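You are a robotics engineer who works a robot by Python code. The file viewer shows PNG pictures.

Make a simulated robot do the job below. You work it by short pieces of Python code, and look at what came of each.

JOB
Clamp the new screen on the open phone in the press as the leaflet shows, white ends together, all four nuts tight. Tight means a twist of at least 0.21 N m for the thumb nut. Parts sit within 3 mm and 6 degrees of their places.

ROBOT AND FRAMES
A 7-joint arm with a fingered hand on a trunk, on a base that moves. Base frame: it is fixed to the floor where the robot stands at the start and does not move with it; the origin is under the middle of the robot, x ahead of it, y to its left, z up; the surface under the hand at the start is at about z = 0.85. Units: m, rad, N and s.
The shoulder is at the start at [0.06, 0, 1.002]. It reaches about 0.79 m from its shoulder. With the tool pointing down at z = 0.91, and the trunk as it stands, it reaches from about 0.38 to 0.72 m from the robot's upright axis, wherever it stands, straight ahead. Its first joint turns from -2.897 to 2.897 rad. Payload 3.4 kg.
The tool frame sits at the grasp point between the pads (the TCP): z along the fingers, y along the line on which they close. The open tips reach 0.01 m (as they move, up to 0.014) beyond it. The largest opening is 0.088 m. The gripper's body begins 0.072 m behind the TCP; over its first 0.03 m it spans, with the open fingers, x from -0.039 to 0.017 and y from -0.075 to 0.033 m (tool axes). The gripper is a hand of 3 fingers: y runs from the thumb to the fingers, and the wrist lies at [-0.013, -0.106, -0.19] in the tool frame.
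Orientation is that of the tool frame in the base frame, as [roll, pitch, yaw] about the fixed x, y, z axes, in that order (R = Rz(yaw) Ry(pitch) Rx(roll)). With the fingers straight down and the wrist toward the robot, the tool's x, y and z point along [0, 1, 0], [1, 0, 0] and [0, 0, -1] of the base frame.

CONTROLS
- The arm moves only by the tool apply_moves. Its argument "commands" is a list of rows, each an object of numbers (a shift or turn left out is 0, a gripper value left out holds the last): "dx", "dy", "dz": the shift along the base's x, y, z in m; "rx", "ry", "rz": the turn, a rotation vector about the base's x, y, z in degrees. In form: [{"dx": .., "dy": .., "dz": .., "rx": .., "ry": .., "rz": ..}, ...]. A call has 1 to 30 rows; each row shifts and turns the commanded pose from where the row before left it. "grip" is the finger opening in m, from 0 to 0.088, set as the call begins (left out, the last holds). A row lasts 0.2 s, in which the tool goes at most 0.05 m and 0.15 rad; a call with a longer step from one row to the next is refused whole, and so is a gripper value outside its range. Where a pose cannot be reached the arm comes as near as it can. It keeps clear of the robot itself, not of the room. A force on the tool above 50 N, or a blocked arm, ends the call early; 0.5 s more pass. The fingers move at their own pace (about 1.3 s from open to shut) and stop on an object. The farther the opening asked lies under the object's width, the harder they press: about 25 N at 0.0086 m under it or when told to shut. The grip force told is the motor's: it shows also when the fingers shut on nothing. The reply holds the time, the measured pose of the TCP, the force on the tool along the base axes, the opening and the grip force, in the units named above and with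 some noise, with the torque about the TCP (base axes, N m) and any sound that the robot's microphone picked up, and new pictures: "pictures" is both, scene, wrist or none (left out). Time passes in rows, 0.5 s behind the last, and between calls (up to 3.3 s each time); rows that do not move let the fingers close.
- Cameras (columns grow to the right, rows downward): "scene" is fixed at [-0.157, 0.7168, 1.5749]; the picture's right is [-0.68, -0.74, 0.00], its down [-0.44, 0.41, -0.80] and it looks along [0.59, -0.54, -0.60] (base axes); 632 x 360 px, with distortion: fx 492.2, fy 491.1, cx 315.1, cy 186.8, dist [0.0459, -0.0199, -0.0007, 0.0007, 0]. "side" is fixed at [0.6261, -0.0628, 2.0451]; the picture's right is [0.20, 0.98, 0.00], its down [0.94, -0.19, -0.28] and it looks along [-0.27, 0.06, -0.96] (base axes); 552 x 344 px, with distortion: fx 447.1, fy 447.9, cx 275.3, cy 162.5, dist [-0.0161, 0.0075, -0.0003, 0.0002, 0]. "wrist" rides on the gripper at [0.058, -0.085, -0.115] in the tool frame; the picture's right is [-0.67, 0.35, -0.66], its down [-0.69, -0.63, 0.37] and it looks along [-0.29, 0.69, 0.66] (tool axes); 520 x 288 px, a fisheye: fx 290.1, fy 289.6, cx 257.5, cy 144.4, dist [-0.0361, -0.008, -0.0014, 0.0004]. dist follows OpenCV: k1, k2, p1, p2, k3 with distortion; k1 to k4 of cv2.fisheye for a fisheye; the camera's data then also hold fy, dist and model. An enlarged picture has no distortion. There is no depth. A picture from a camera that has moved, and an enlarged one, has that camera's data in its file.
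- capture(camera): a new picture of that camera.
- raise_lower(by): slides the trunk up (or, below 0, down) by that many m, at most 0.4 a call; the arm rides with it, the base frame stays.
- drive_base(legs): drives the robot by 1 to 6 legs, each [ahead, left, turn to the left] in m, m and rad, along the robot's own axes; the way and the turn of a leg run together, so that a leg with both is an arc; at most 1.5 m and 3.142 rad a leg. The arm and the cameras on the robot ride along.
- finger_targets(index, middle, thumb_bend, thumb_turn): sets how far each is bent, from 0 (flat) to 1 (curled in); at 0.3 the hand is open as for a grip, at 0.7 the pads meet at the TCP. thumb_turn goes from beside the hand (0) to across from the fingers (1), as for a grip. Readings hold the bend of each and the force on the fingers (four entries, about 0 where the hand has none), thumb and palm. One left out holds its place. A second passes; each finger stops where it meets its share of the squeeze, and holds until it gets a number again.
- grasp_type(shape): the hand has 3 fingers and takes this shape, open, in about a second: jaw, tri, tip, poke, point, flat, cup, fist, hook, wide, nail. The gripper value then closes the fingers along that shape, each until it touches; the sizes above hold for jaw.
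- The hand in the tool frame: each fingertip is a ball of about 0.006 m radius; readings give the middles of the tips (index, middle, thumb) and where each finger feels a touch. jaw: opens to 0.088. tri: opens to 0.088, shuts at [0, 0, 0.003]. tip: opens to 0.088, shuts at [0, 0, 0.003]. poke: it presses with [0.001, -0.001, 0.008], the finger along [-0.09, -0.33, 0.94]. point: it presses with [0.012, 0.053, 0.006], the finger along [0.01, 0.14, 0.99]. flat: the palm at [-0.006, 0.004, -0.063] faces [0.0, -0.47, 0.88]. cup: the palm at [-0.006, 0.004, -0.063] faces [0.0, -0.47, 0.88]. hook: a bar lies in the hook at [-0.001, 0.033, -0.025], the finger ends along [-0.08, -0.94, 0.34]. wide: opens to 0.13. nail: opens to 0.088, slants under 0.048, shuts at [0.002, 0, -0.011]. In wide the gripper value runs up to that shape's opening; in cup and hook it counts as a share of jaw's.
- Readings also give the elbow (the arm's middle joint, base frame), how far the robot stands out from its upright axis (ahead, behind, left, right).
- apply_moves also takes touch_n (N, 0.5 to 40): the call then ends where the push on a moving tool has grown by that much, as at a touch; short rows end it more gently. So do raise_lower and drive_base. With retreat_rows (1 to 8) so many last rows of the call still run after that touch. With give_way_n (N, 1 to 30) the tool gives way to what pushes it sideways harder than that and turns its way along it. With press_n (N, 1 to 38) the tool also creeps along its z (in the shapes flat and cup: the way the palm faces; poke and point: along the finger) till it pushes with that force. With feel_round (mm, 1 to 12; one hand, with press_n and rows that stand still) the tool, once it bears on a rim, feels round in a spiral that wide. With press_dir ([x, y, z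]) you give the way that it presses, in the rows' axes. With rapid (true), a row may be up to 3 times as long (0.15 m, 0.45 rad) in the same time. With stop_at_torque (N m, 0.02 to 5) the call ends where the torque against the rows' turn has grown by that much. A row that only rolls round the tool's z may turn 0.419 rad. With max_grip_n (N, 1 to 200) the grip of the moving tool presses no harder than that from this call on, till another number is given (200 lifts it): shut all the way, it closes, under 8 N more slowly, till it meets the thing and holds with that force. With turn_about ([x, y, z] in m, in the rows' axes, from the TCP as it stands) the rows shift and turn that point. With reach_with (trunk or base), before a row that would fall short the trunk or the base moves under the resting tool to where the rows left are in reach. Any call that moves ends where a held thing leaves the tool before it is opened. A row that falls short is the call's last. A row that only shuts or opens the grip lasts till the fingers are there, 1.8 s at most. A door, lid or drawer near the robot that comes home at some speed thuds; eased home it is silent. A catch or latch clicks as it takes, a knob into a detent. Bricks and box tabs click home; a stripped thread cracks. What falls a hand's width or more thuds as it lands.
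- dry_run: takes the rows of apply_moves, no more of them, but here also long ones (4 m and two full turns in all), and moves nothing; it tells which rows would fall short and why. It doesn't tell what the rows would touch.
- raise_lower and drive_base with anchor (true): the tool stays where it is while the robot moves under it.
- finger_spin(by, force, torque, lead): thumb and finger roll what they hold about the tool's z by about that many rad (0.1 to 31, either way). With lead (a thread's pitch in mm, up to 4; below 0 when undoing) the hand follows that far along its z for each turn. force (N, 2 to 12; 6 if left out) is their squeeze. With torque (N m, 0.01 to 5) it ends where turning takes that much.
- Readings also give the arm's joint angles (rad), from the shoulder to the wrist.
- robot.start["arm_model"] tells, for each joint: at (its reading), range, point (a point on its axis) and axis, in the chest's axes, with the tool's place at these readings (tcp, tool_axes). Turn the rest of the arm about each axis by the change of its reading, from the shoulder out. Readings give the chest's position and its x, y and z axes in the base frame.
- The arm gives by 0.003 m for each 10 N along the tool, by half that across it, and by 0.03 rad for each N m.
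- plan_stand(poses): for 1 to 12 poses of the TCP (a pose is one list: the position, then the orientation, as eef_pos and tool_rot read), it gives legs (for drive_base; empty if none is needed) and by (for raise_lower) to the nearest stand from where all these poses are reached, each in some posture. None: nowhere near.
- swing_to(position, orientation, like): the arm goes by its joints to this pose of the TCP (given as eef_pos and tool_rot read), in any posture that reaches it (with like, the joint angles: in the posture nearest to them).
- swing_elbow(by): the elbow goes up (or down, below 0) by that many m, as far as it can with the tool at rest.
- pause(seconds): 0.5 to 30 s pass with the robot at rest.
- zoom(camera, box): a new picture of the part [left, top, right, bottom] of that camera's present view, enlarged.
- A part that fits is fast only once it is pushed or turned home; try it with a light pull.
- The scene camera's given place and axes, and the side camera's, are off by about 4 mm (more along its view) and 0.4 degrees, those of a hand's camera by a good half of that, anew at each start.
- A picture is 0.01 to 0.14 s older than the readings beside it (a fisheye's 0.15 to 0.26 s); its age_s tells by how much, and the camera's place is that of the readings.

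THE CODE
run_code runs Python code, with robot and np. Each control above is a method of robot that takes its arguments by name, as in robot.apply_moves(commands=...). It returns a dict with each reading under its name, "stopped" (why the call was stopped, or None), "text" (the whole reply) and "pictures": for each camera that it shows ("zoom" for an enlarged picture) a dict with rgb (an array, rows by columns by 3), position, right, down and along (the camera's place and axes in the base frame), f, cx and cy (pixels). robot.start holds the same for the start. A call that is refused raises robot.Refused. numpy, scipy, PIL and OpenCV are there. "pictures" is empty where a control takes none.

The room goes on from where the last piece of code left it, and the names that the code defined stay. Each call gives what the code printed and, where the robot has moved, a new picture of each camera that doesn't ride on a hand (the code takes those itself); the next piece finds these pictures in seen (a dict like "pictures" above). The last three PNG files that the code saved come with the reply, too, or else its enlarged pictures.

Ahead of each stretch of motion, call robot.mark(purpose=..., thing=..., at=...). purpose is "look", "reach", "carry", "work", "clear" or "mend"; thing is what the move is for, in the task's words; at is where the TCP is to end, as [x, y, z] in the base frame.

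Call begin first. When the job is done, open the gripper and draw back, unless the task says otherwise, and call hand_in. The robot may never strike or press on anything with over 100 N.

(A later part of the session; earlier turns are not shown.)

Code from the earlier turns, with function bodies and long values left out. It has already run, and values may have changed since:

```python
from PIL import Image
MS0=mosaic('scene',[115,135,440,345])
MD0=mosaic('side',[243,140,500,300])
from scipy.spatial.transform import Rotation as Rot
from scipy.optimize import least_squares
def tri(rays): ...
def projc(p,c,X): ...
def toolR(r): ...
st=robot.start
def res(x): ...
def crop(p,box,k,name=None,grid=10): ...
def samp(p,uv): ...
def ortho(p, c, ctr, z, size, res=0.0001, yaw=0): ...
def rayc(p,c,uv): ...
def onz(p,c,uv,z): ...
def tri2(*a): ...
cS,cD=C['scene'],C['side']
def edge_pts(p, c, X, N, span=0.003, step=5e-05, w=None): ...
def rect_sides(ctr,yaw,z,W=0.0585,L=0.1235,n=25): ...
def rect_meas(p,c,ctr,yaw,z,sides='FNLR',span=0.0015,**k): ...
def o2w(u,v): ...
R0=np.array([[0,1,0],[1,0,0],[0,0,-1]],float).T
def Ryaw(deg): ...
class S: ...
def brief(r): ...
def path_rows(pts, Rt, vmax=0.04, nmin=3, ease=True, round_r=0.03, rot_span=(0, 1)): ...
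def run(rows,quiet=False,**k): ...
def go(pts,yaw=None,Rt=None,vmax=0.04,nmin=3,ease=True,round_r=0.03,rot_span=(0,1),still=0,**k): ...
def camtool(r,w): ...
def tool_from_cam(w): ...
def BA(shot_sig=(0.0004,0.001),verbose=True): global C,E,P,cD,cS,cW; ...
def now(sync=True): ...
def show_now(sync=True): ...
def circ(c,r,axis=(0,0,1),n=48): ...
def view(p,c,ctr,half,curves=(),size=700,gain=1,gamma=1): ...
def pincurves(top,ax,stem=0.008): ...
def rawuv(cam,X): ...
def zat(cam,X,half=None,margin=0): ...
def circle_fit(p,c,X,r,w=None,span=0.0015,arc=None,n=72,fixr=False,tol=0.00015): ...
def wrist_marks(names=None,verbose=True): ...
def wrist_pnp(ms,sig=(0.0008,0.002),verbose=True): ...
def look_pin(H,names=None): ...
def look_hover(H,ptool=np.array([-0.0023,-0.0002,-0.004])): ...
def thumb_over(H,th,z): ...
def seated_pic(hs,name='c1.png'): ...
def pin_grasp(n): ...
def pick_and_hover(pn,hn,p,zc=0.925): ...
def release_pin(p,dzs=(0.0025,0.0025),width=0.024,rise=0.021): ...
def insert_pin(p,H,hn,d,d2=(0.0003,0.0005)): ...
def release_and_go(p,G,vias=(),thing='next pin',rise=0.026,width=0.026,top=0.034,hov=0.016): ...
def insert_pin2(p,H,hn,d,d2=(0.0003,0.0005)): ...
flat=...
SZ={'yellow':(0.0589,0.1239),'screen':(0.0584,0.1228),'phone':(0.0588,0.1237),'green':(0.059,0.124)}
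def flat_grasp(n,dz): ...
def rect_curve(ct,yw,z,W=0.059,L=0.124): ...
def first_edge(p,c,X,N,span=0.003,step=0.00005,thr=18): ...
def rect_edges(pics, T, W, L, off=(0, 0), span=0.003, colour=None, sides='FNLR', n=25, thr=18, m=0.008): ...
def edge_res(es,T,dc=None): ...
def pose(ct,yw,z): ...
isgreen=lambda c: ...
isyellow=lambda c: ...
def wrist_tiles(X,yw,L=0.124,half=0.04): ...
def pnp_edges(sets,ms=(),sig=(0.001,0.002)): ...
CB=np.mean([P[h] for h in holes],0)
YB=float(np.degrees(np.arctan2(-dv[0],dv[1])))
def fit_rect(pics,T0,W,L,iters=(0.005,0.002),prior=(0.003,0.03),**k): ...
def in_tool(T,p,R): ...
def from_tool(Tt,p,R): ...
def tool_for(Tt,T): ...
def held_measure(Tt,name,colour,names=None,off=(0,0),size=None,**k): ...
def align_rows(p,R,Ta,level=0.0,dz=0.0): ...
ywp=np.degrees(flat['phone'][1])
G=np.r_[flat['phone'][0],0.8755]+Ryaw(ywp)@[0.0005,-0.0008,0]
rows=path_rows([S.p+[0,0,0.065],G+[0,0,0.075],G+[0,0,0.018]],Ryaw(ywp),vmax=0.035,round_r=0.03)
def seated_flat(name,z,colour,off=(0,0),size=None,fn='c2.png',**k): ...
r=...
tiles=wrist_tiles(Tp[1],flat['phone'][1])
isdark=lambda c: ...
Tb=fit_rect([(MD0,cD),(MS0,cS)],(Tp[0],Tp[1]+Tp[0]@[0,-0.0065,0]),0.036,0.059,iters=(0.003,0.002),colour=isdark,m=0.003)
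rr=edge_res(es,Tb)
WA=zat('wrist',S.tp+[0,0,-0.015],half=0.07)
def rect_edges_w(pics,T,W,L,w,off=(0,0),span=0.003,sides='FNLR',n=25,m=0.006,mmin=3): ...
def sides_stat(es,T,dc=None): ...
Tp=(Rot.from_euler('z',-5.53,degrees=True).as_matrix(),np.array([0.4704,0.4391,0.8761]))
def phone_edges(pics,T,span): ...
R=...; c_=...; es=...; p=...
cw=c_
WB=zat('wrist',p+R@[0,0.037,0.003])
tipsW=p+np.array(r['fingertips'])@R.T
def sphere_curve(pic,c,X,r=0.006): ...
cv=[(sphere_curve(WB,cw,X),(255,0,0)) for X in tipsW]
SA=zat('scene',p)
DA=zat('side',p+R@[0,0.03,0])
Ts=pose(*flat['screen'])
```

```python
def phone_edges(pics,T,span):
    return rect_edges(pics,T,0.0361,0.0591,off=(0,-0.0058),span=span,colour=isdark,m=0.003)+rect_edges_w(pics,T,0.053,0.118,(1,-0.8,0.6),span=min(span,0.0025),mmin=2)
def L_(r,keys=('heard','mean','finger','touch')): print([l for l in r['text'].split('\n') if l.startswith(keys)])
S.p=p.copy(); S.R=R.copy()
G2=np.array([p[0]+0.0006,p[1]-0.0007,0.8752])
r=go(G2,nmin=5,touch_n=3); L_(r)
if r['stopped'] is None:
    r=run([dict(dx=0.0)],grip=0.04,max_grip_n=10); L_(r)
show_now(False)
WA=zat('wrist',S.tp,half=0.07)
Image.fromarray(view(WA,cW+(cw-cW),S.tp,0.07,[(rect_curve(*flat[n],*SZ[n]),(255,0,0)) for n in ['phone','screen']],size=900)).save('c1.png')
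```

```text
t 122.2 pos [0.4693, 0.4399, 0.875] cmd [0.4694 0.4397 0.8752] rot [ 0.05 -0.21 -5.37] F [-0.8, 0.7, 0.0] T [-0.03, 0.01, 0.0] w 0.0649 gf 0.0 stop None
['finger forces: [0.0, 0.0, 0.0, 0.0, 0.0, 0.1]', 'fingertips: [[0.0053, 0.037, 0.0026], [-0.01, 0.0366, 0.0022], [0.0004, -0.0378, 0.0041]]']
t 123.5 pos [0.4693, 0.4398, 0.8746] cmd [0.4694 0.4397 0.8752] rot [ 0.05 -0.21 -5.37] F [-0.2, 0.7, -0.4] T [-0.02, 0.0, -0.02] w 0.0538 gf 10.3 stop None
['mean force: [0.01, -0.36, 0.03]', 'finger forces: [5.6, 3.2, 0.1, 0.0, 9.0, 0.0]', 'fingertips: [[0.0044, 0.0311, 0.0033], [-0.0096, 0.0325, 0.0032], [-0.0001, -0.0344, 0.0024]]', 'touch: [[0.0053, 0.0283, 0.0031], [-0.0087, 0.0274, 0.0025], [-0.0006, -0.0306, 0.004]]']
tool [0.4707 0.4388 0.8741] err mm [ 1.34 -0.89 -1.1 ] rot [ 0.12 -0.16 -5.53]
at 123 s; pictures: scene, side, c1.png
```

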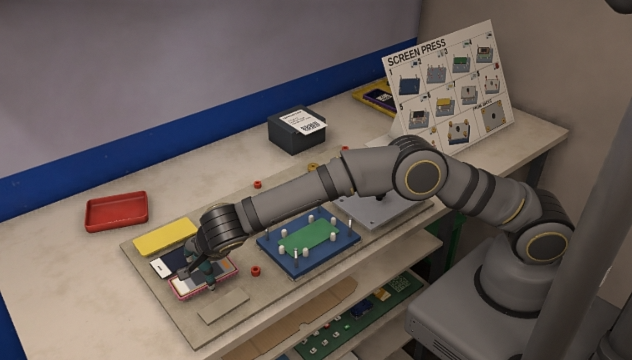

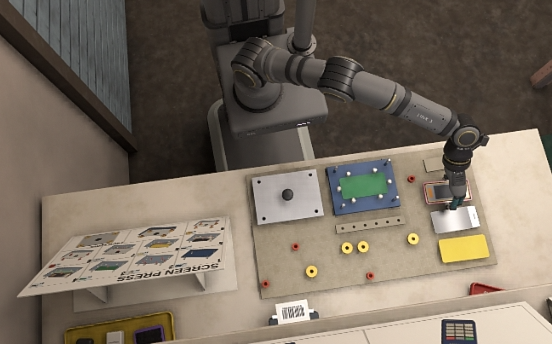

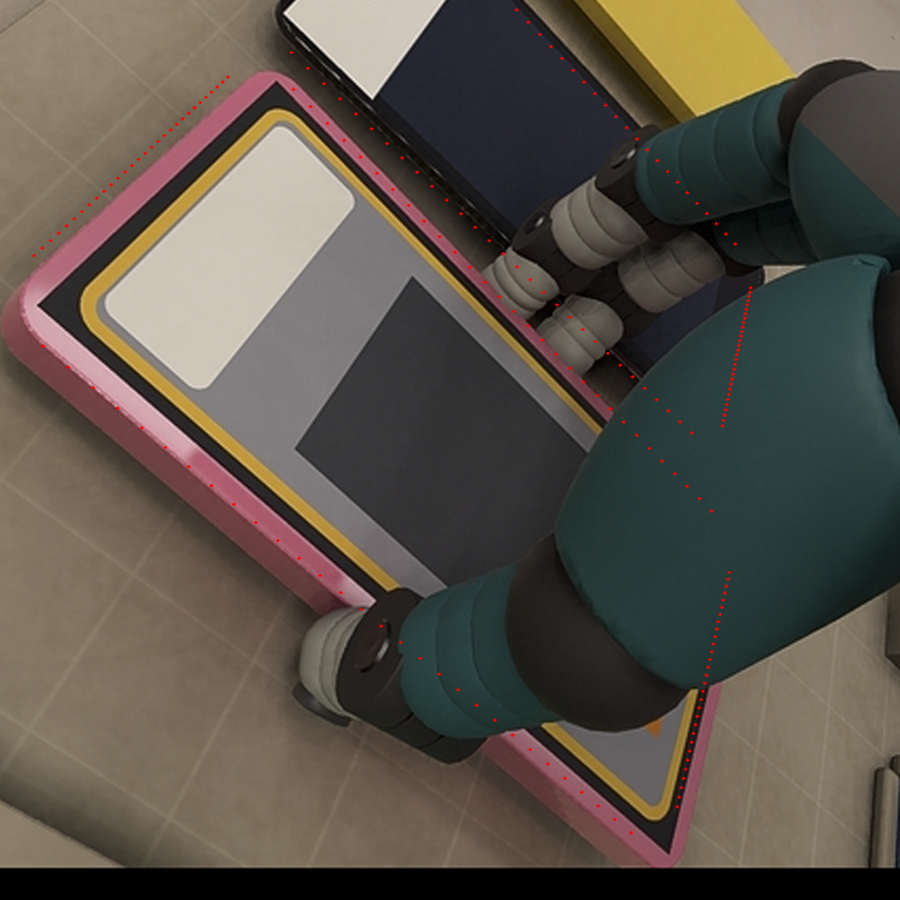

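```python
def fit_gen(pics,T0,edgefun,iters=(0.005,0.002,0.0012),prior=(0.003,0.03),tag=''):
    T=T0
    for span in iters:
        es=edgefun(pics,T,span)
        mk=lambda x:(Rot.from_rotvec(x[3:]).as_matrix()@T0[0],T0[1]+x[:3])
        f=lambda x:np.r_[edge_res(es,mk(x))/0.0002,x/np.repeat(prior,3)]
        x0=np.r_[T[1]-T0[1],Rot.from_matrix(T[0]@T0[0].T).as_rotvec()]
        s=least_squares(f,x0,x_scale=0.001,loss='soft_l1'); s=least_squares(f,s.x,x_scale=0.001,loss='cauchy'); T=mk(s.x)
    rr=edge_res(es,T)
    print(tag,'fit',T[1],'rpy',Rot.from_matrix(T[0]).as_euler('xyz',degrees=True).round(2),{k_:(int(sum(abs(x)<0.0003 for x,e in zip(rr,es) if e[5]==k_)),sum(e[5]==k_ for e in es)) for k_ in 'FNLR'})
    return T
T=fit_gen([(z,cW) for z in wrist_tiles(Tp[1],flat['phone'][1])],Tp,phone_edges)
Tt=in_tool(T,S.tp,S.tR); print(Tt[1])
pT,RT=tool_for(Tt,pose(CB,np.radians(YB),0.905)); print(pT,Rot.from_matrix(RT@R0.T).as_rotvec(degrees=True))
robot.mark(purpose='carry',thing='open phone onto the green pad',at=[pT[0],pT[1],0.886])
q=S.p.copy(); S.R=S.tR.copy()
r=go([q+[0,0,0.078],[pT[0],pT[1],0.953],pT],Rt=RT,vmax=0.035,round_r=0.03,still=1,rot_span=(0.2,0.8)); L_(r)
show_now(False)
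PN=['sFL','sNL','r1','r2','qhNL','qhL','qhFL']
def held2(Tt,name,edgefun,names=PN):
    ms=wrist_marks(names,False); p,R,cw=wrist_pnp(ms,sig=(0.0012,0.002))
    T0=from_tool(Tt,p,R); yw=np.arctan2(T0[0][1,0],T0[0][0,0])
    wt=[(z,cw) for z in wrist_tiles(T0[1],yw)]
    ft=[(zat('side',T0[1]),cD)]+[(zat('scene',T0[1]+T0[0]@[0,s,0]),cS) for s in(0.03,-0.03)]
    Tw=fit_gen(wt,T0,edgefun,tag='wrist')
    Tf=fit_gen(ft,Tw,edgefun,iters=(0.0025,0.0015,0.0012),tag='fixed')
    cv=lambda T:[(np.vstack([v[0] for v in rect_sides((0,0),0,0,*SZ[name],n=30).values()])@T[0].T+T[1],(255,0,0))]
    WA=zat('wrist',Tf[1],half=0.075)
    Image.fromarray(np.hstack([view(WA,cw,Tf[1],0.075,cv(Tw),size=650),view(ft[0][0],cD,Tf[1],0.085,cv(Tf),size=650),view(zat('scene',Tf[1],half=0.07),cS,Tf[1],0.085,cv(Tf),size=650)])).save('c1.png')
    for T in(Tw,Tf): print('vs pocket mm',((T[1]-CB)*1000).round(2),'yaw err',round(np.degrees(np.arctan2(T[0][1,0],T[0][0,0]))-YB,2))
    return p,R,Tw,Tf
p,R,Tw,Tf=held2(Tt,'phone',phone_edges)
```

```text
fit [0.4676 0.4391 0.8766] rpy [-0.08 -0.27 -6.57] {'F': (84, 84), 'N': (53, 53), 'L': (75, 75), 'R': (17, 19)}
[ 0.     -0.0031 -0.0025]
[0.4108 0.2226 0.9025] [ 0.2133  0.1146 -2.5292]
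t 126.9 pos [0.4109, 0.2237, 0.9028] cmd [0.4108 0.2226 0.9025] rot [ 0.12  0.15 -2.74] F [0.1, -0.3, -0.9] T [-0.01, 0.03, -0.03] w 0.0533 gf 9.9 stop None
['finger forces: [5.8, 3.2, 0.0, 0.0, 9.0, 0.0]', 'fingertips: [[0.0044, 0.0311, 0.0033], [-0.0096, 0.0325, 0.0032], [-0.0001, -0.0344, 0.0024]]', 'touch: [[0.0056, 0.0283, 0.002], [-0.0088, 0.0275, 0.0037], [-0.0014, -0.0309, 0.0035]]']
tool [0.4112 0.223  0.9025] err mm [0.44 0.41 0.04] rot [-0.06  0.09 -2.91]
pnp n 5 tool [0.4116 0.2221 0.9025] vs kin mm [ 0.4  -0.96  0.02] rot [ 0.05  0.12 -2.82] rms 0.67
wrist fit [0.4084 0.2224 0.9053] rpy [ 0.37  0.03 -3.9 ] {'F': (84, 84), 'N': (54, 56), 'L': (75, 75), 'R': (20, 20)}
fixed fit [0.4087 0.2223 0.9044] rpy [ 0.54  0.03 -3.9 ] {'F': (97, 101), 'N': (99, 102), 'L': (125, 126), 'R': (116, 116)}
vs pocket mm [ 0.75 -0.41 30.3 ] yaw err -0.33
vs pocket mm [ 0.98 -0.52 29.35] yaw err -0.33
at 127 s; pictures: scene, side, c1.png
```

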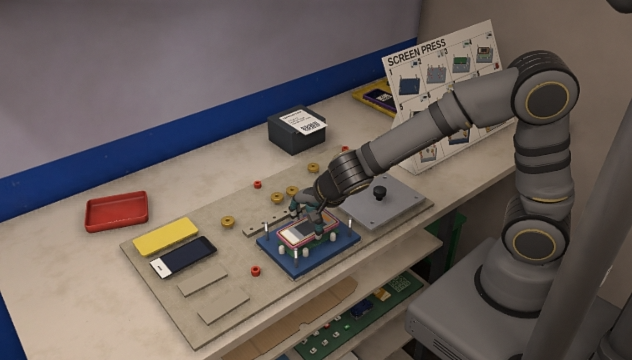

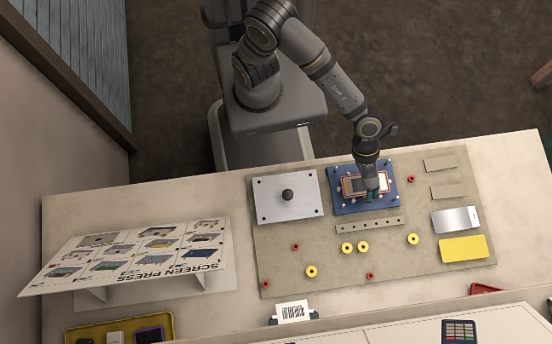

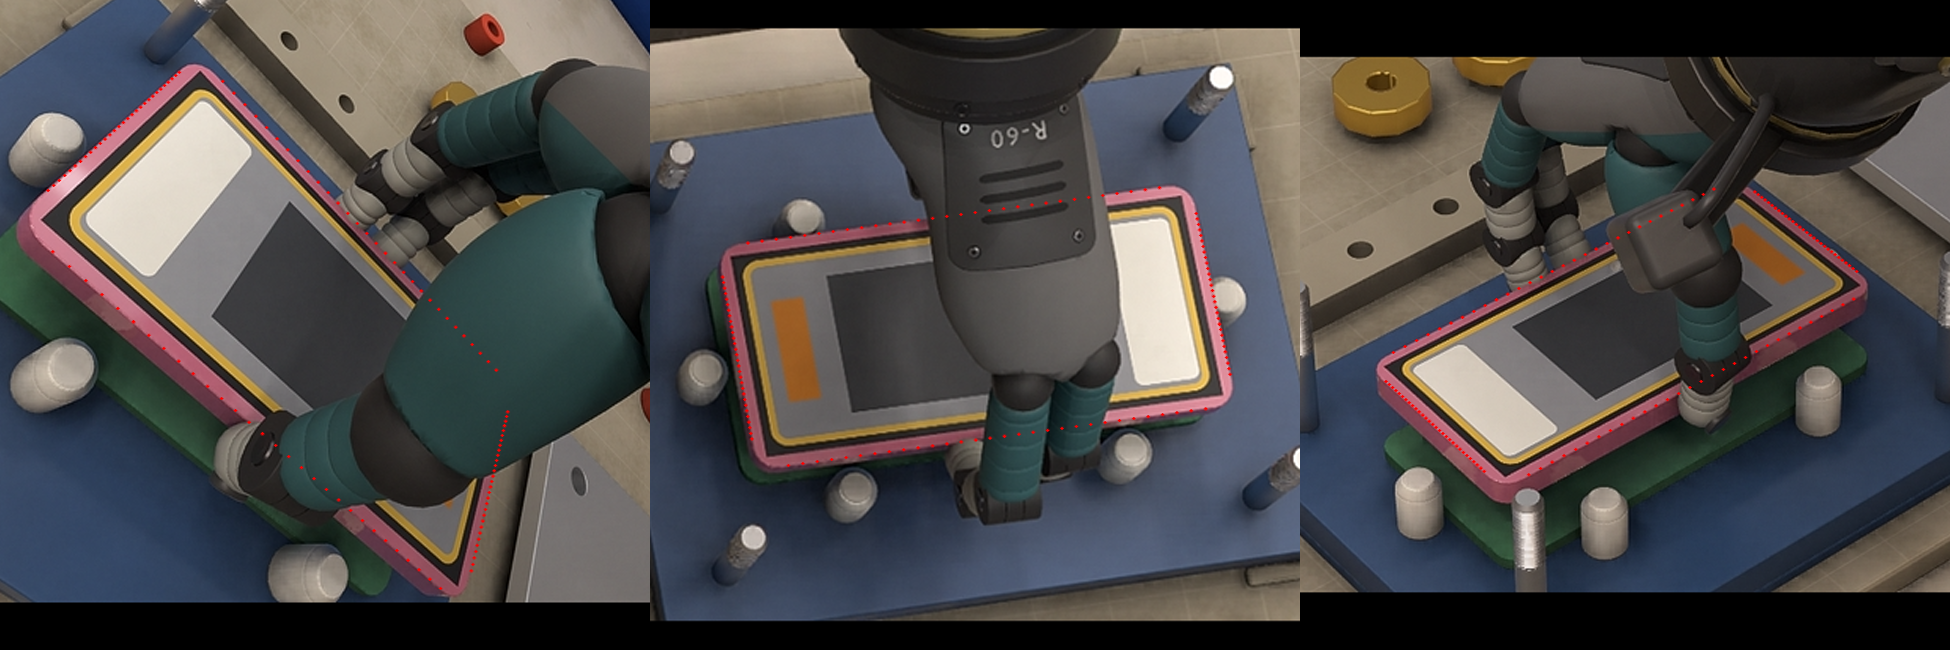

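```python
Ta=(Tf[0],Tf[1]*0.7+Tw[1]*0.3)
rows=align_rows(p,R,Ta,level=0.5,dz=-0.002)+[dict(dz=-0.003)]*4+[dict(dz=-0.002)]*2
Tt=in_tool(Ta,p,R)
r=run(rows,touch_n=3); L_(r)
show_now(False)
p,R,Tw,Tf=held2(Tt,'phone',phone_edges)
```

```text
t 129.0 pos [0.4102, 0.2236, 0.8852] cmd [0.4107 0.2226 0.8845] rot [-0.11  0.09 -2.28] F [0.1, 0.4, 0.1] T [-0.01, 0.04, 0.0] w 0.0537 gf 9.8 stop None
['finger forces: [5.7, 3.4, 0.0, 0.0, 9.1, 0.0]', 'fingertips: [[0.0044, 0.0311, 0.0033], [-0.0096, 0.0325, 0.0032], [-0.0001, -0.0344, 0.0024]]', 'touch: [[0.005, 0.0277, 0.0027], [-0.008, 0.028, 0.0035], [0.0001, -0.0319, 0.0028]]']
tool [0.411  0.2236 0.8851] err mm [0.25 0.99 0.57] rot [-0.    0.06 -2.48]
pnp n 4 tool [0.4104 0.2224 0.8844] vs kin mm [-0.56 -1.22 -0.76] rot [ 0.08  0.1  -2.32] rms 0.69
wrist fit [0.4072 0.2226 0.8872] rpy [ 0.02 -0.04 -3.38] {'F': (81, 82), 'N': (57, 57), 'L': (75, 75), 'R': (20, 20)}
fixed fit [0.4077 0.2228 0.8868] rpy [ 0.11 -0.   -3.34] {'F': (94, 98), 'N': (94, 102), 'L': (125, 126), 'R': (118, 125)}
vs pocket mm [-0.46 -0.19 12.15] yaw err 0.19
vs pocket mm [ 0.04  0.05 11.76] yaw err 0.23
at 129 s; pictures: scene, side, c1.png
```

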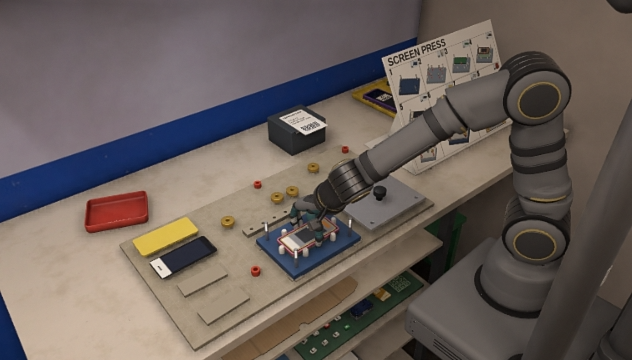

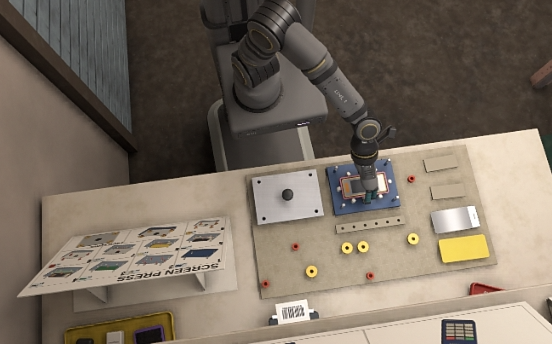

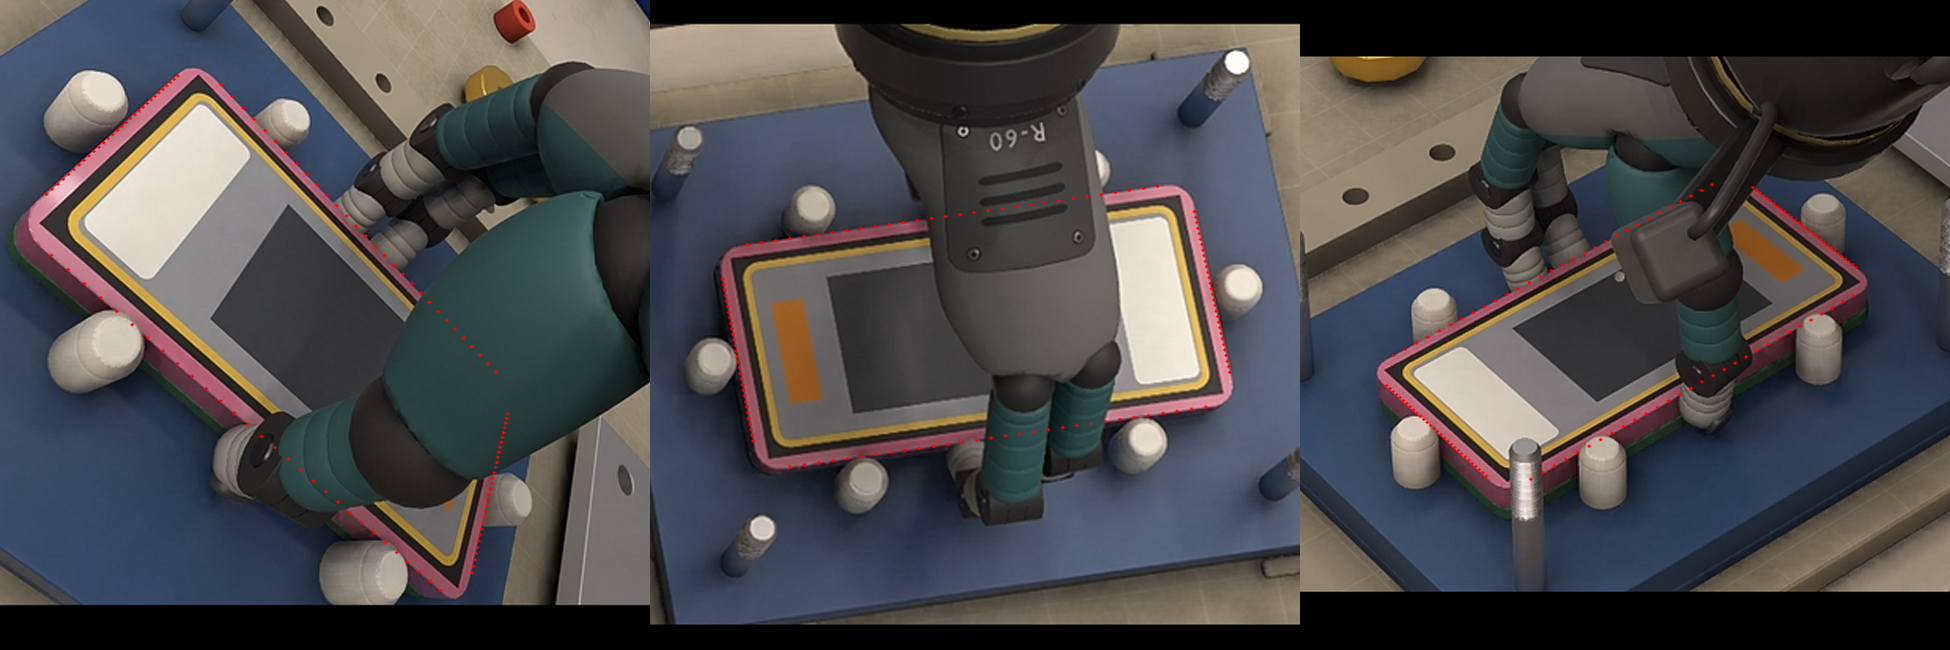

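```python
robot.mark(purpose='clear',thing='open phone',at=[p[0],p[1],0.94])
S.p=p.copy(); S.R=R.copy()
r=run([dict(dx=0.0)],grip=0.066); L_(r)
show_now(False)
p,R,Tw,Tf=held2(Tt,'phone',phone_edges)
ms=wrist_marks(PN,False); 
es=phone_edges([(z,cW) for z in wrist_tiles(Tf[1],np.radians(YB))],Tf,0.003)
p,R,cw=pnp_edges([(es,Tf)],ms,sig=(0.002,0.002))
nom=np.array([[0.005,0.0378,0.0028],[-0.0092,0.0382,0.0028],[0,-0.039,0.0022]]); tipsW=p+nom@R.T
ims=[]
TP=[]
for X in(tipsW[:2].mean(0),tipsW[2]):
    row=[]
    for cam,c in(('wrist',cw),('scene',cS),('side',cD)):
        z=zat(cam,X); TP.append((z,c,X)); row.append(view(z,c,X,0.016,[(sphere_curve(z,c,Y),(255,0,0)) for Y in tipsW],size=640,gain=1.4))
    ims.append(np.hstack(row))
Image.fromarray(np.vstack(ims)).save('c1.png')
```

```text
t 130.2 pos [0.41, 0.2232, 0.8851] cmd [0.4104 0.2224 0.8844] rot [ 0.    0.15 -2.28] F [-0.2, -0.2, 0.1] T [0.0, 0.01, 0.0] w 0.0652 gf 0.0 stop None
['mean force: [0.34, 0.07, 0.18]', 'finger forces: [0.1, 0.0, 0.0, 0.0, 0.0, 0.0]', 'fingertips: [[0.0055, 0.0392, 0.003], [-0.01, 0.0393, 0.0034], [0.0001, -0.04, 0.0029]]']
tool [0.4107 0.2232 0.8849] err mm [0.3  0.84 0.59] rot [-0.    0.04 -2.47]
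pnp n 5 tool [0.4106 0.2224 0.8839] vs kin mm [-0.09 -0.78 -1.04] rot [ 0.09  0.06 -2.32] rms 0.64
wrist fit [0.4073 0.2227 0.887 ] rpy [ 0.03 -0.05 -3.39] {'F': (82, 83), 'N': (55, 56), 'L': (75, 76), 'R': (19, 20)}
fixed fit [0.4073 0.2226 0.8868] rpy [ 0.09  0.02 -3.41] {'F': (96, 98), 'N': (100, 102), 'L': (125, 126), 'R': (117, 127)}
vs pocket mm [-0.43 -0.1  11.93] yaw err 0.18
vs pocket mm [-0.36 -0.21 11.76] yaw err 0.16
pnp tool [0.4107 0.2223 0.8837] vs kin mm [-0.05 -0.86 -1.2 ] rot [ 0.2   0.16 -2.3 ] med 0.1 n 264
at 130 s; pictures: scene, side, c1.png
```

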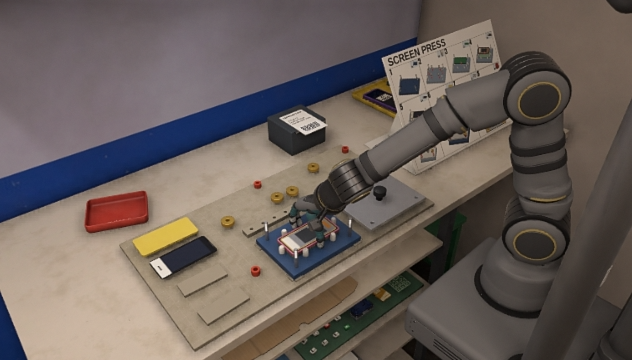

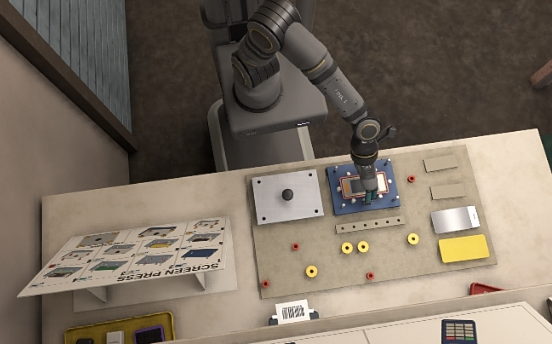

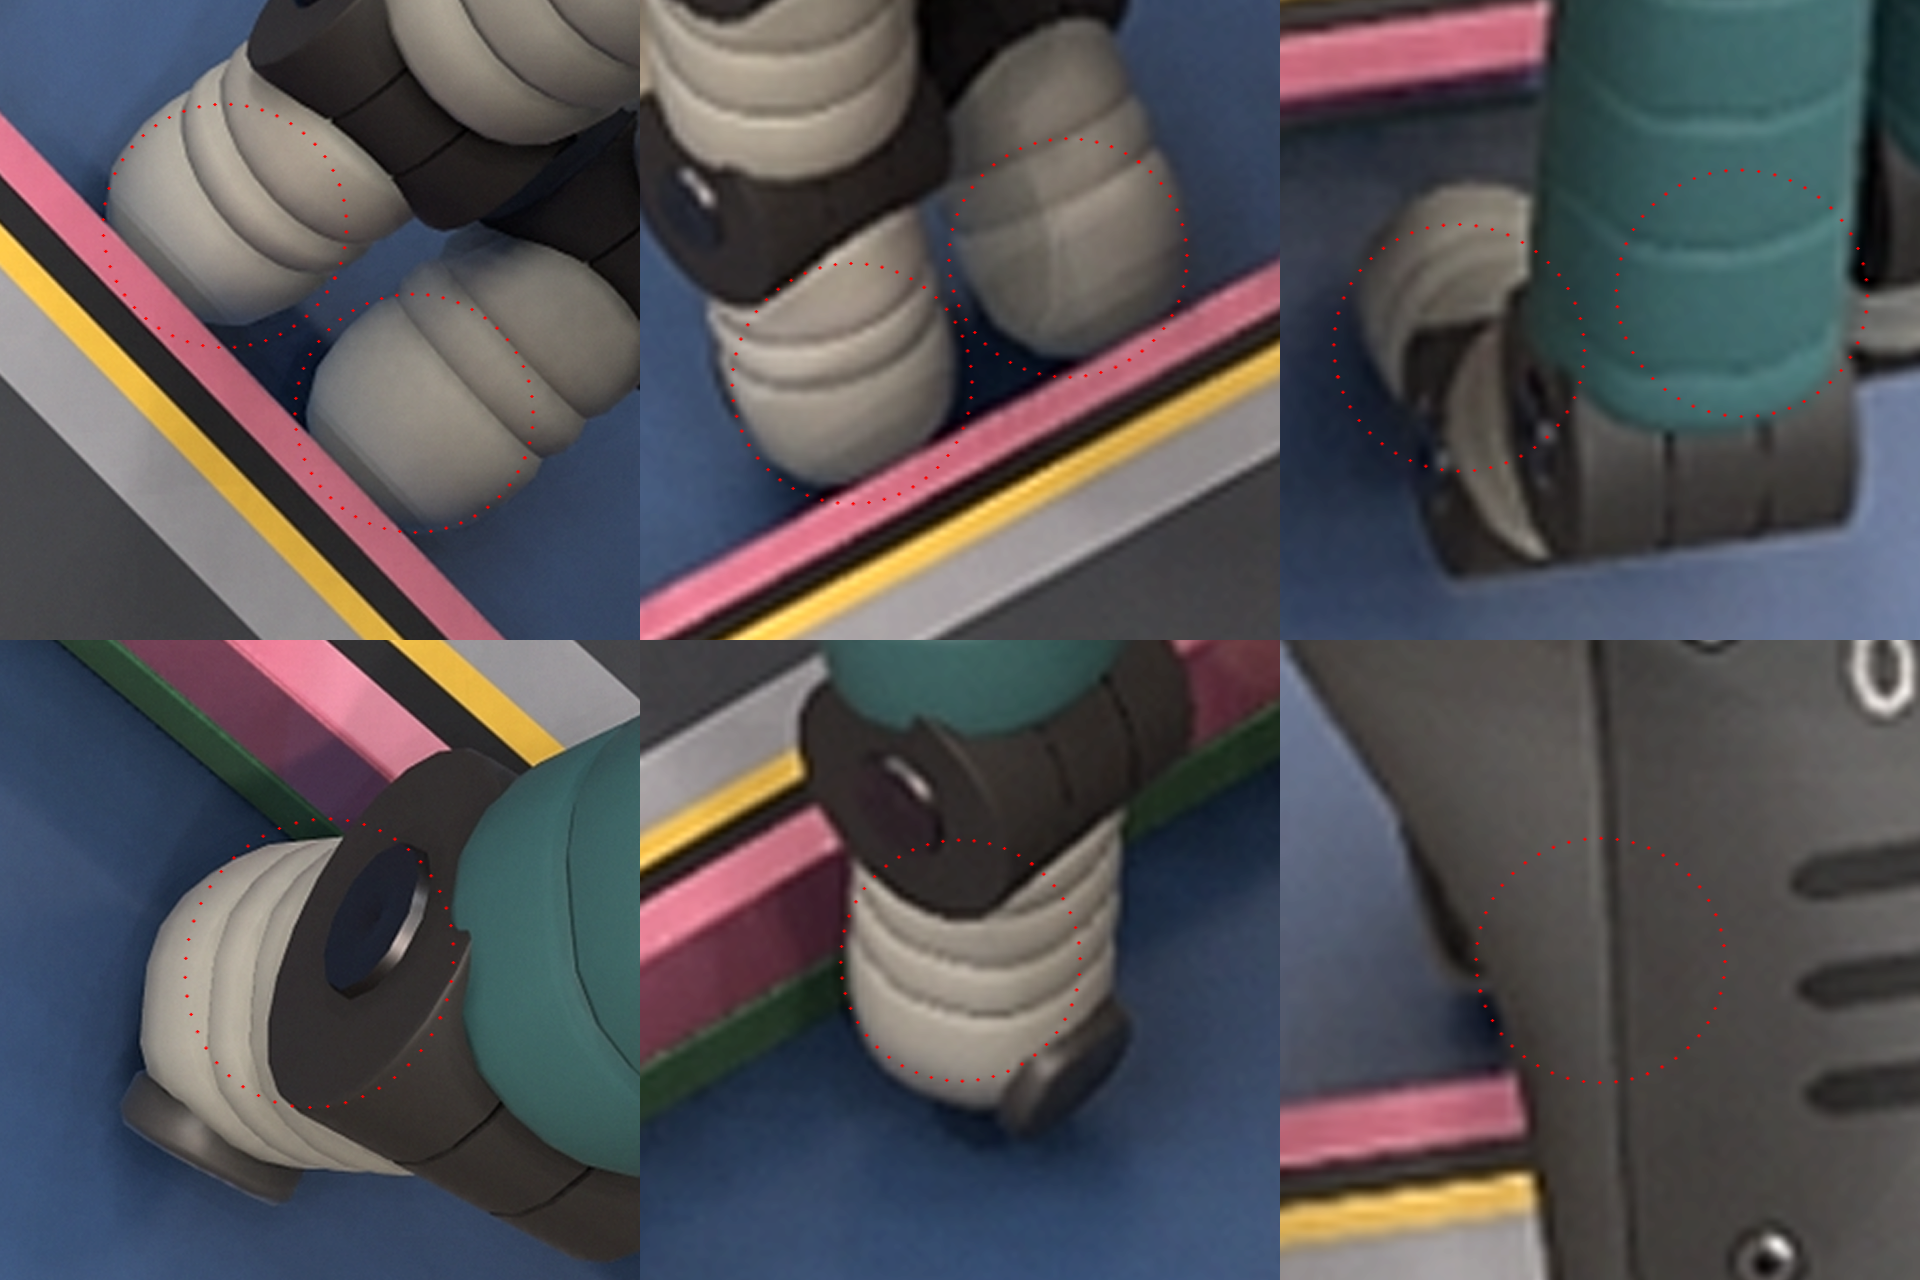

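```python
def unview(z,c,X,half,size,uvv):
    uv=projc(z,c,X); d=np.linalg.norm(np.array(X)-z['position']); k=size/(2*half*z['f']/d)
    return uv+(np.array(uvv,float)-size/2)/k
def tr(items):
    X,e=tri2(*[(TP[i][0],TP[i][1],unview(*TP[i],0.016,640,uv)) for i,uv in items]); return (R.T@(X-p)*1000).round(1),e
print('middle',tr([(0,(420,412)),(1,(428,243)),(2,(194,299))]),tr([(0,(420,412)),(1,(428,243))]))
print('index',tr([(0,(223,210)),(1,(200,372))]))
print('thumb',tr([(3,(292,365)),(4,(342,335))]))
F=np.array([q['fingertips'] for _,_,q in S.log if 0.045<q['grip_width']<0.068]); print(F.mean(0),len(F))
print([(q['grip_width'],q['fingertips'][2]) for _,_,q in S.log if 0.045<q['grip_width']<0.08])
```

```text
middle (array([-8.3, 36.5,  0.5]), [0.24, 0.38, 0.21]) (array([-9.9, 39.1,  3.1]), [0.19, 0.19])
index (array([ 5.8, 37.7,  1.8]), [0.19, 0.19])
thumb (array([  1.2, -42.1,   0.3]), [0.02, 0.02])
[[ 0.0049  0.0337  0.0033]
 [-0.0096  0.0345  0.003 ]
 [ 0.0001 -0.0362  0.003 ]] 11
[(0.0655, [0.0005, -0.0402, 0.0031]), (0.0655, [0.0005, -0.0402, 0.0031]), (0.0546, [-0.0004, -0.0351, 0.003]), (0.0472, [-0.0001, -0.0322, 0.0017]), (0.0478, [-0.0002, -0.032, 0.0037]), (0.076, [0.0003, -0.0447, 0.0035]), (0.0649, [0.0004, -0.0378, 0.0041]), (0.0649, [0.0004, -0.0378, 0.0041]), (0.0538, [-0.0001, -0.0344, 0.0024]), (0.0533, [-0.0001, -0.0344, 0.0024]), (0.0537, [-0.0001, -0.0344, 0.0024]), (0.0652, [0.0001, -0.04, 0.0029])]
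at 130 s; pictures: none, as the robot has not moved
```

```python
Tph=Tf
yws=np.degrees(flat['screen'][1])
G=np.r_[flat['screen'][0],0.8704]+Ryaw(yws)@[0.0003,-0.001,0]
robot.mark(purpose='reach',thing='new screen',at=G.tolist())
S.p=p.copy(); S.R=R.copy()
r=go([S.p+[-0.001,0,0.07],[0.47,0.35,0.955],G+[0,0,0.07],G+[0,0,0.018]],yaw=yws,vmax=0.035,round_r=0.028,still=1)
show_now(False)
iswhite=lambda c:(c.min(1)>120)&(c.max(1)-c.min(1)<60)
Ts=pose(*flat['screen'])
Tw_=fit_rect([(MS0,cS),(MD0,cD)],(Ts[0],Ts[1]+Ts[0]@[0,0.0505,0]),0.0548,0.0202,iters=(0.002,0.0012),colour=iswhite,m=0.003)
print(Ts[0].T@(Tw_[1]-Ts[1])); sides_stat(rect_edges([(MS0,cS)],Tw_,0.0548,0.0202,span=0.0012,colour=iswhite,m=0.003),Tw_)
sides_stat(rect_edges_w([(MS0,cS)],Ts,0.0584,0.1228,(1,1,0),span=0.002,mmin=2),Ts)
Ty=pose(*flat['yellow'])
Ty=fit_rect([(MS0,cS),(MD0,cD)],Ty,*SZ['yellow'],iters=(0.002,0.0012),colour=isyellow); sides_stat(rect_edges([(MS0,cS),(MD0,cD)],Ty,*SZ['yellow'],span=0.0012,colour=isyellow),Ty)
WA=zat('wrist',S.tp+[0,0,-0.015],half=0.07)
Image.fromarray(view(WA,cW,S.tp+[0,0,-0.015],0.07,[(rect_curve(*flat[n],*SZ[n]),(255,0,0)) for n in ['screen','yellow']],size=1000,gain=1.3)).save('c1.png')
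```

```text
t 133.4 pos [0.5354, 0.4318, 0.9344] cmd [0.5422 0.4387 0.8884] rot [-0.11  0.27 -2.28] F [-0.9, 0.2, -0.5] T [-0.03, 0.01, 0.0] w 0.0653 gf 0.0 stop None
tool [0.5349 0.4317 0.9335] err mm [-7.28 -7.04 45.08] rot [-0.21  0.24 -2.45]
rect [0.5453 0.4894 0.8709] rpy [ 0.46  0.18 -2.55] {'F': (46, 50), 'N': (49, 50), 'L': (50, 50), 'R': (50, 50)}
[-0.      0.051   0.0002]
{'F': ([-0.15, -0.05, 0.2], 25), 'N': ([0.0, 0.0, 0.1], 25), 'L': ([0.05, 0.1, 0.1], 25), 'R': ([0.15, 0.15, 0.2], 25)}
{'F': ([-0.05, -0.0, 0.05], 25), 'N': ([-0.14, 1.75, 1.8], 22), 'L': ([1.75, 1.8, 1.8], 25), 'R': ([-0.8, -0.75, -0.75], 25)}
rect [0.62   0.4368 0.8735] rpy [-0.02 -0.2  -4.45] {'F': (49, 50), 'N': (50, 50), 'L': (50, 50), 'R': (49, 50)}
{'F': ([-0.15, -0.05, 0.0], 50), 'N': ([-0.15, -0.05, 0.0], 50), 'L': ([-0.1, -0.05, -0.0], 50), 'R': ([-0.1, -0.05, -0.0], 50)}
at 133 s; pictures: scene, side, c1.png
```

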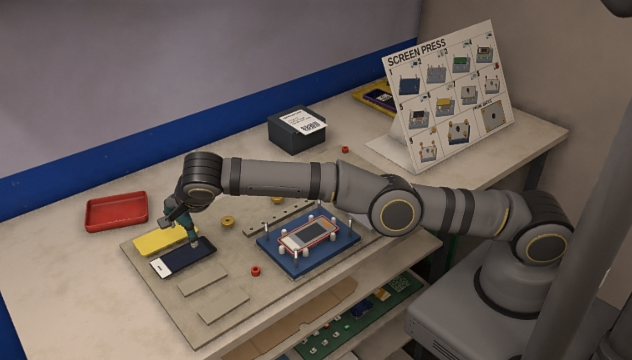

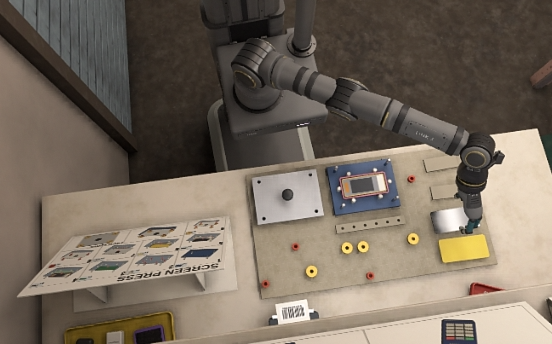

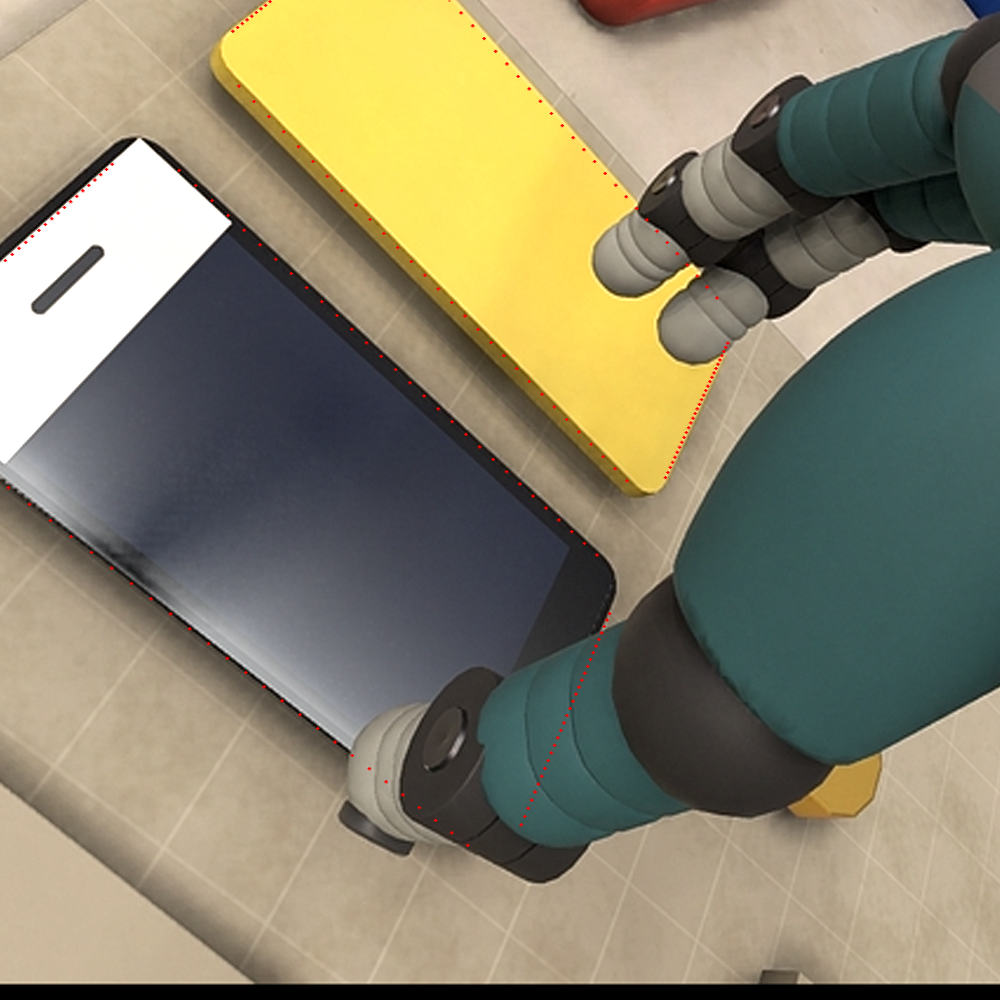

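```python
print(r['text'])
def PZ(x,yaw=YB): return [float(v) for v in x]+[float(v) for v in Rot.from_matrix(Ryaw(yaw)).as_euler('xyz')]
need=[PZ([0.543,0.438,0.87],-2.4),PZ([0.62,0.437,0.872],-4.4),PZ([0.62,0.437,0.93],-4.4),PZ([0.411,0.223,0.89]),PZ([0.411,0.223,0.96])]
print(robot.plan_stand(poses=need)['text'])
later=[PZ([0.395,0.016,0.895]),PZ([0.353,0.156,0.91]),PZ([0.353,0.156,0.95]),PZ([0.362,0.296,0.91]),PZ([0.603,-0.084,0.87]),PZ([0.637,0.182,0.87]),PZ([0.413,0.357,0.87])]
print(robot.plan_stand(poses=need+later)['text'])
print(robot.plan_stand(poses=later)['text'])
for uv in((531,1330),(2222,268)): print(onz(MS0,cS,uv,0.85))
for uv in((0,178),(1280,0)): print(onz(MD0,cD,uv,0.85))
```

```text
time_s: 133.4
eef_pos: [0.5354, 0.4318, 0.9344]
tool_rot: [-3.137, 0.002, 1.531]
wrist_force: [-0.9, 0.2, -0.5]
wrist_torque: [-0.03, 0.01, 0.0]
grip_width: 0.0653
grasp_force: 0.0
shape: jaw
bend: [0.4, 0.4, 0.4, 0.99]
finger forces: [0.1, 0.0, 0.0, 0.0, 0.0, 0.0]
fingertips: [[0.0055, 0.0392, 0.003], [-0.01, 0.0393, 0.0034], [0.0001, -0.04, 0.0029]]
joint angles: [-0.813, 1.229, 0.304, 0.234, -0.805, 1.306, 0.962]
elbow: [0.2295, 0.1937, 1.0529]
out of reach, approached as far as the arm can: row 13 (row 13: the arm is stretched; short by 0.016 m and 0.0 rad)
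joints allow a turn about the tool's z of: [0.0, 0.0]
trunk travel left (down, up): [-0.475, 0.115]
robot x, y, heading: [-0.0014, -0.0016, -0.004]
stands out: [0.596, 0.245, 0.513, 0.237]
chest position: [0.0003, 0.0009, 0.9978]
chest axes: [[1.0, 0.0, 0.0002], [0.0, 1.0, -0.0013], [-0.0002, 0.0013, 1.0]]
legs: [[0.075, 0.3, 0.0]]
by: -0.1
legs: None
by: None
legs: []
by: 0.0
[0.3269 0.5322 0.85  ]
[ 0.2782 -0.2661  0.85  ]
[ 0.29   -0.0855  0.85  ]
[0.3259 0.5204 0.85  ]
at 133 s; pictures: scene, side
```

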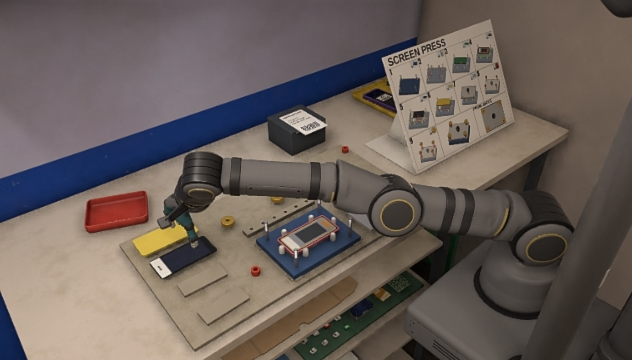

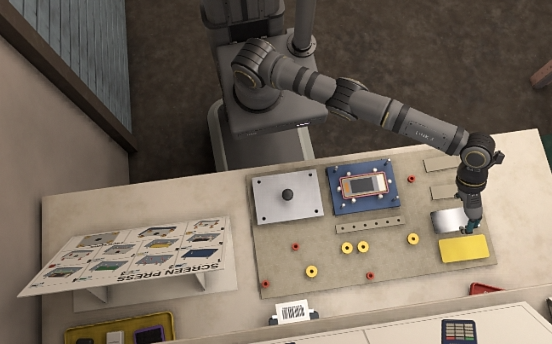

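```python
robot.mark(purpose='reach',thing='new screen',at=G.tolist())
r=robot.drive_base(legs=[[0.0,0.16,0.0]],anchor=True)
print(r['text']); S.last=r
show_now(False)
```

```text
time_s: 134.3
eef_pos: [0.5354, 0.4318, 0.9345]
tool_rot: [-3.139, -0.001, 1.531]
wrist_force: [-1.0, -0.6, -0.2]
wrist_torque: [0.01, 0.0, 0.05]
grip_width: 0.0653
grasp_force: 0.1
shape: jaw
bend: [0.4, 0.4, 0.4, 0.99]
finger forces: [0.1, 0.0, 0.0, 0.1, 0.1, 0.0]
fingertips: [[0.0055, 0.0392, 0.003], [-0.01, 0.0393, 0.0034], [0.0001, -0.04, 0.0029]]
joint angles: [-0.841, 1.337, 0.4, 0.028, -0.895, 1.367, 0.894]
elbow: [0.2246, 0.2051, 1.0305]
trunk travel left (down, up): [-0.473, 0.117]
robot x, y, heading: [0.0005, 0.0041, 0.001]
stands out: [0.596, 0.245, 0.51, 0.239]
chest position: [0.0006, 0.0042, 0.9997]
chest axes: [[1.0, 0.0001, 0.0001], [-0.0001, 1.0, -0.0013], [-0.0001, 0.0013, 1.0]]
cut short: leg 1
tool [0.5348 0.4317 0.9345] err mm [-7.39 -7.05 46.12] rot [ 0.02  0.12 -2.42]
at 134 s; pictures: scene, side
```

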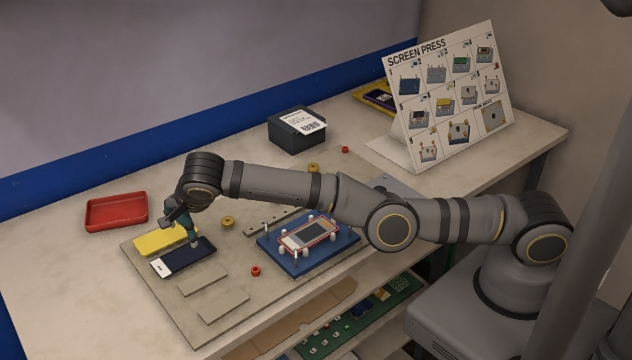

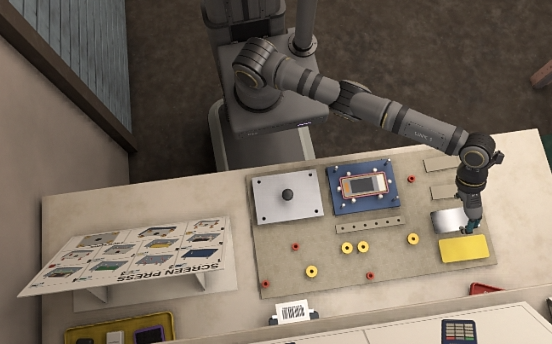

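```python
print(robot.dry_run(commands=[dict(dx=-0.005,dy=-0.01),dict(dx=-0.005,dy=-0.01),dict(dx=-0.005,dy=-0.01)])['text'])
print(robot.dry_run(commands=[dict(dx=0.003,dy=-0.012,dz=-0.005)]*3)['text'])
print(robot.dry_run(commands=[dict(dx=0.002,dy=-0.04)]*4)['text'])
AM=st['arm_model']; 
def fk(q,full=False):
    dq=np.array(q)-np.array(AM['at']); Rr=np.eye(3); t=np.zeros(3); pts=[]; axs=[]
    for a,pt,d in zip(AM['axis'],AM['point'],dq):
        a=np.array(a)/np.linalg.norm(a); pt=np.array(pt); pts.append(Rr@pt+t); axs.append(Rr@a)
        Rj=Rot.from_rotvec(a*d).as_matrix(); t=t+Rr@(pt-Rj@pt); Rr=Rr@Rj
    U,_,Vt=np.linalg.svd(np.array(AM['tool_axes']).T)
    out=Rr@np.array(AM['tcp'])+t,Rr@(U@Vt)
    return out+(np.array(pts),np.array(axs)) if full else out
print(fk(r['joint angles'])[0]+r['chest position'])
for c_,R_,q in S.log[-12:]: print(q['eef_pos'],q['joint angles'])
```

```text
would fall short: row 1, 2, 3 (row 1: joint 4 at its end (1 is at the shoulder); short by 0.011 m and 0.0 rad; another posture of the arm reaches the last pose; with reach_with the robot looks for a place from which the rows are in reach)
fingertips at the last pose, as now bent (base frame): [[0.559, 0.405, 0.931], [0.558, 0.39, 0.931], [0.479, 0.403, 0.931]]
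would fall short: row 1, 2, 3 (row 1: joint 4 at its end (1 is at the shoulder); short by 0.012 m and 0.0 rad; another posture of the arm reaches the last pose; with reach_with the robot looks for a place from which the rows are in reach)
fingertips at the last pose, as now bent (base frame): [[0.583, 0.399, 0.916], [0.582, 0.384, 0.916], [0.503, 0.397, 0.916]]
would fall short: row 1, 2, 3, 4 (row 1: joint 4 at its end (1 is at the shoulder); short by 0.039 m and 0.0 rad; another posture of the arm reaches the last pose; with reach_with the robot looks for a place from which the rows are in reach)
fingertips at the last pose, as now bent (base frame): [[0.582, 0.275, 0.931], [0.581, 0.26, 0.931], [0.502, 0.273, 0.931]]
[0.5366 0.4302 0.9346]
[0.3928, 0.4564, 0.8743] [-0.878, 0.782, 0.34, 1.26, -0.977, 1.042, 1.6]
[0.3926, 0.4563, 0.8748] [-0.878, 0.78, 0.34, 1.26, -0.977, 1.044, 1.599]
[0.4118, 0.2249, 0.902] [-0.424, 0.115, 0.304, 2.121, -0.881, 0.616, 1.45]
[0.4141, 0.2246, 0.8867] [-0.442, 0.161, 0.291, 2.126, -0.955, 0.611, 1.55]
[0.4141, 0.2246, 0.8869] [-0.442, 0.161, 0.291, 2.126, -0.955, 0.611, 1.55]
[0.4695, 0.4395, 0.8926] [-0.806, 0.906, 0.314, 0.977, -0.923, 1.107, 1.422]
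[0.4693, 0.4399, 0.875] [-0.808, 0.927, 0.3, 0.998, -0.934, 1.072, 1.452]
[0.4693, 0.4398, 0.8746] [-0.808, 0.927, 0.3, 0.998, -0.934, 1.07, 1.452]
[0.4109, 0.2237, 0.9028] [-0.415, 0.106, 0.314, 2.135, -0.901, 0.606, 1.452]
[0.4102, 0.2236, 0.8852] [-0.429, 0.145, 0.302, 2.155, -0.984, 0.572, 1.538]
[0.41, 0.2232, 0.8851] [-0.428, 0.143, 0.302, 2.157, -0.986, 0.572, 1.539]
[0.5354, 0.4318, 0.9344] [-0.813, 1.229, 0.304, 0.234, -0.805, 1.306, 0.962]
at 134 s; pictures: scene, side
```

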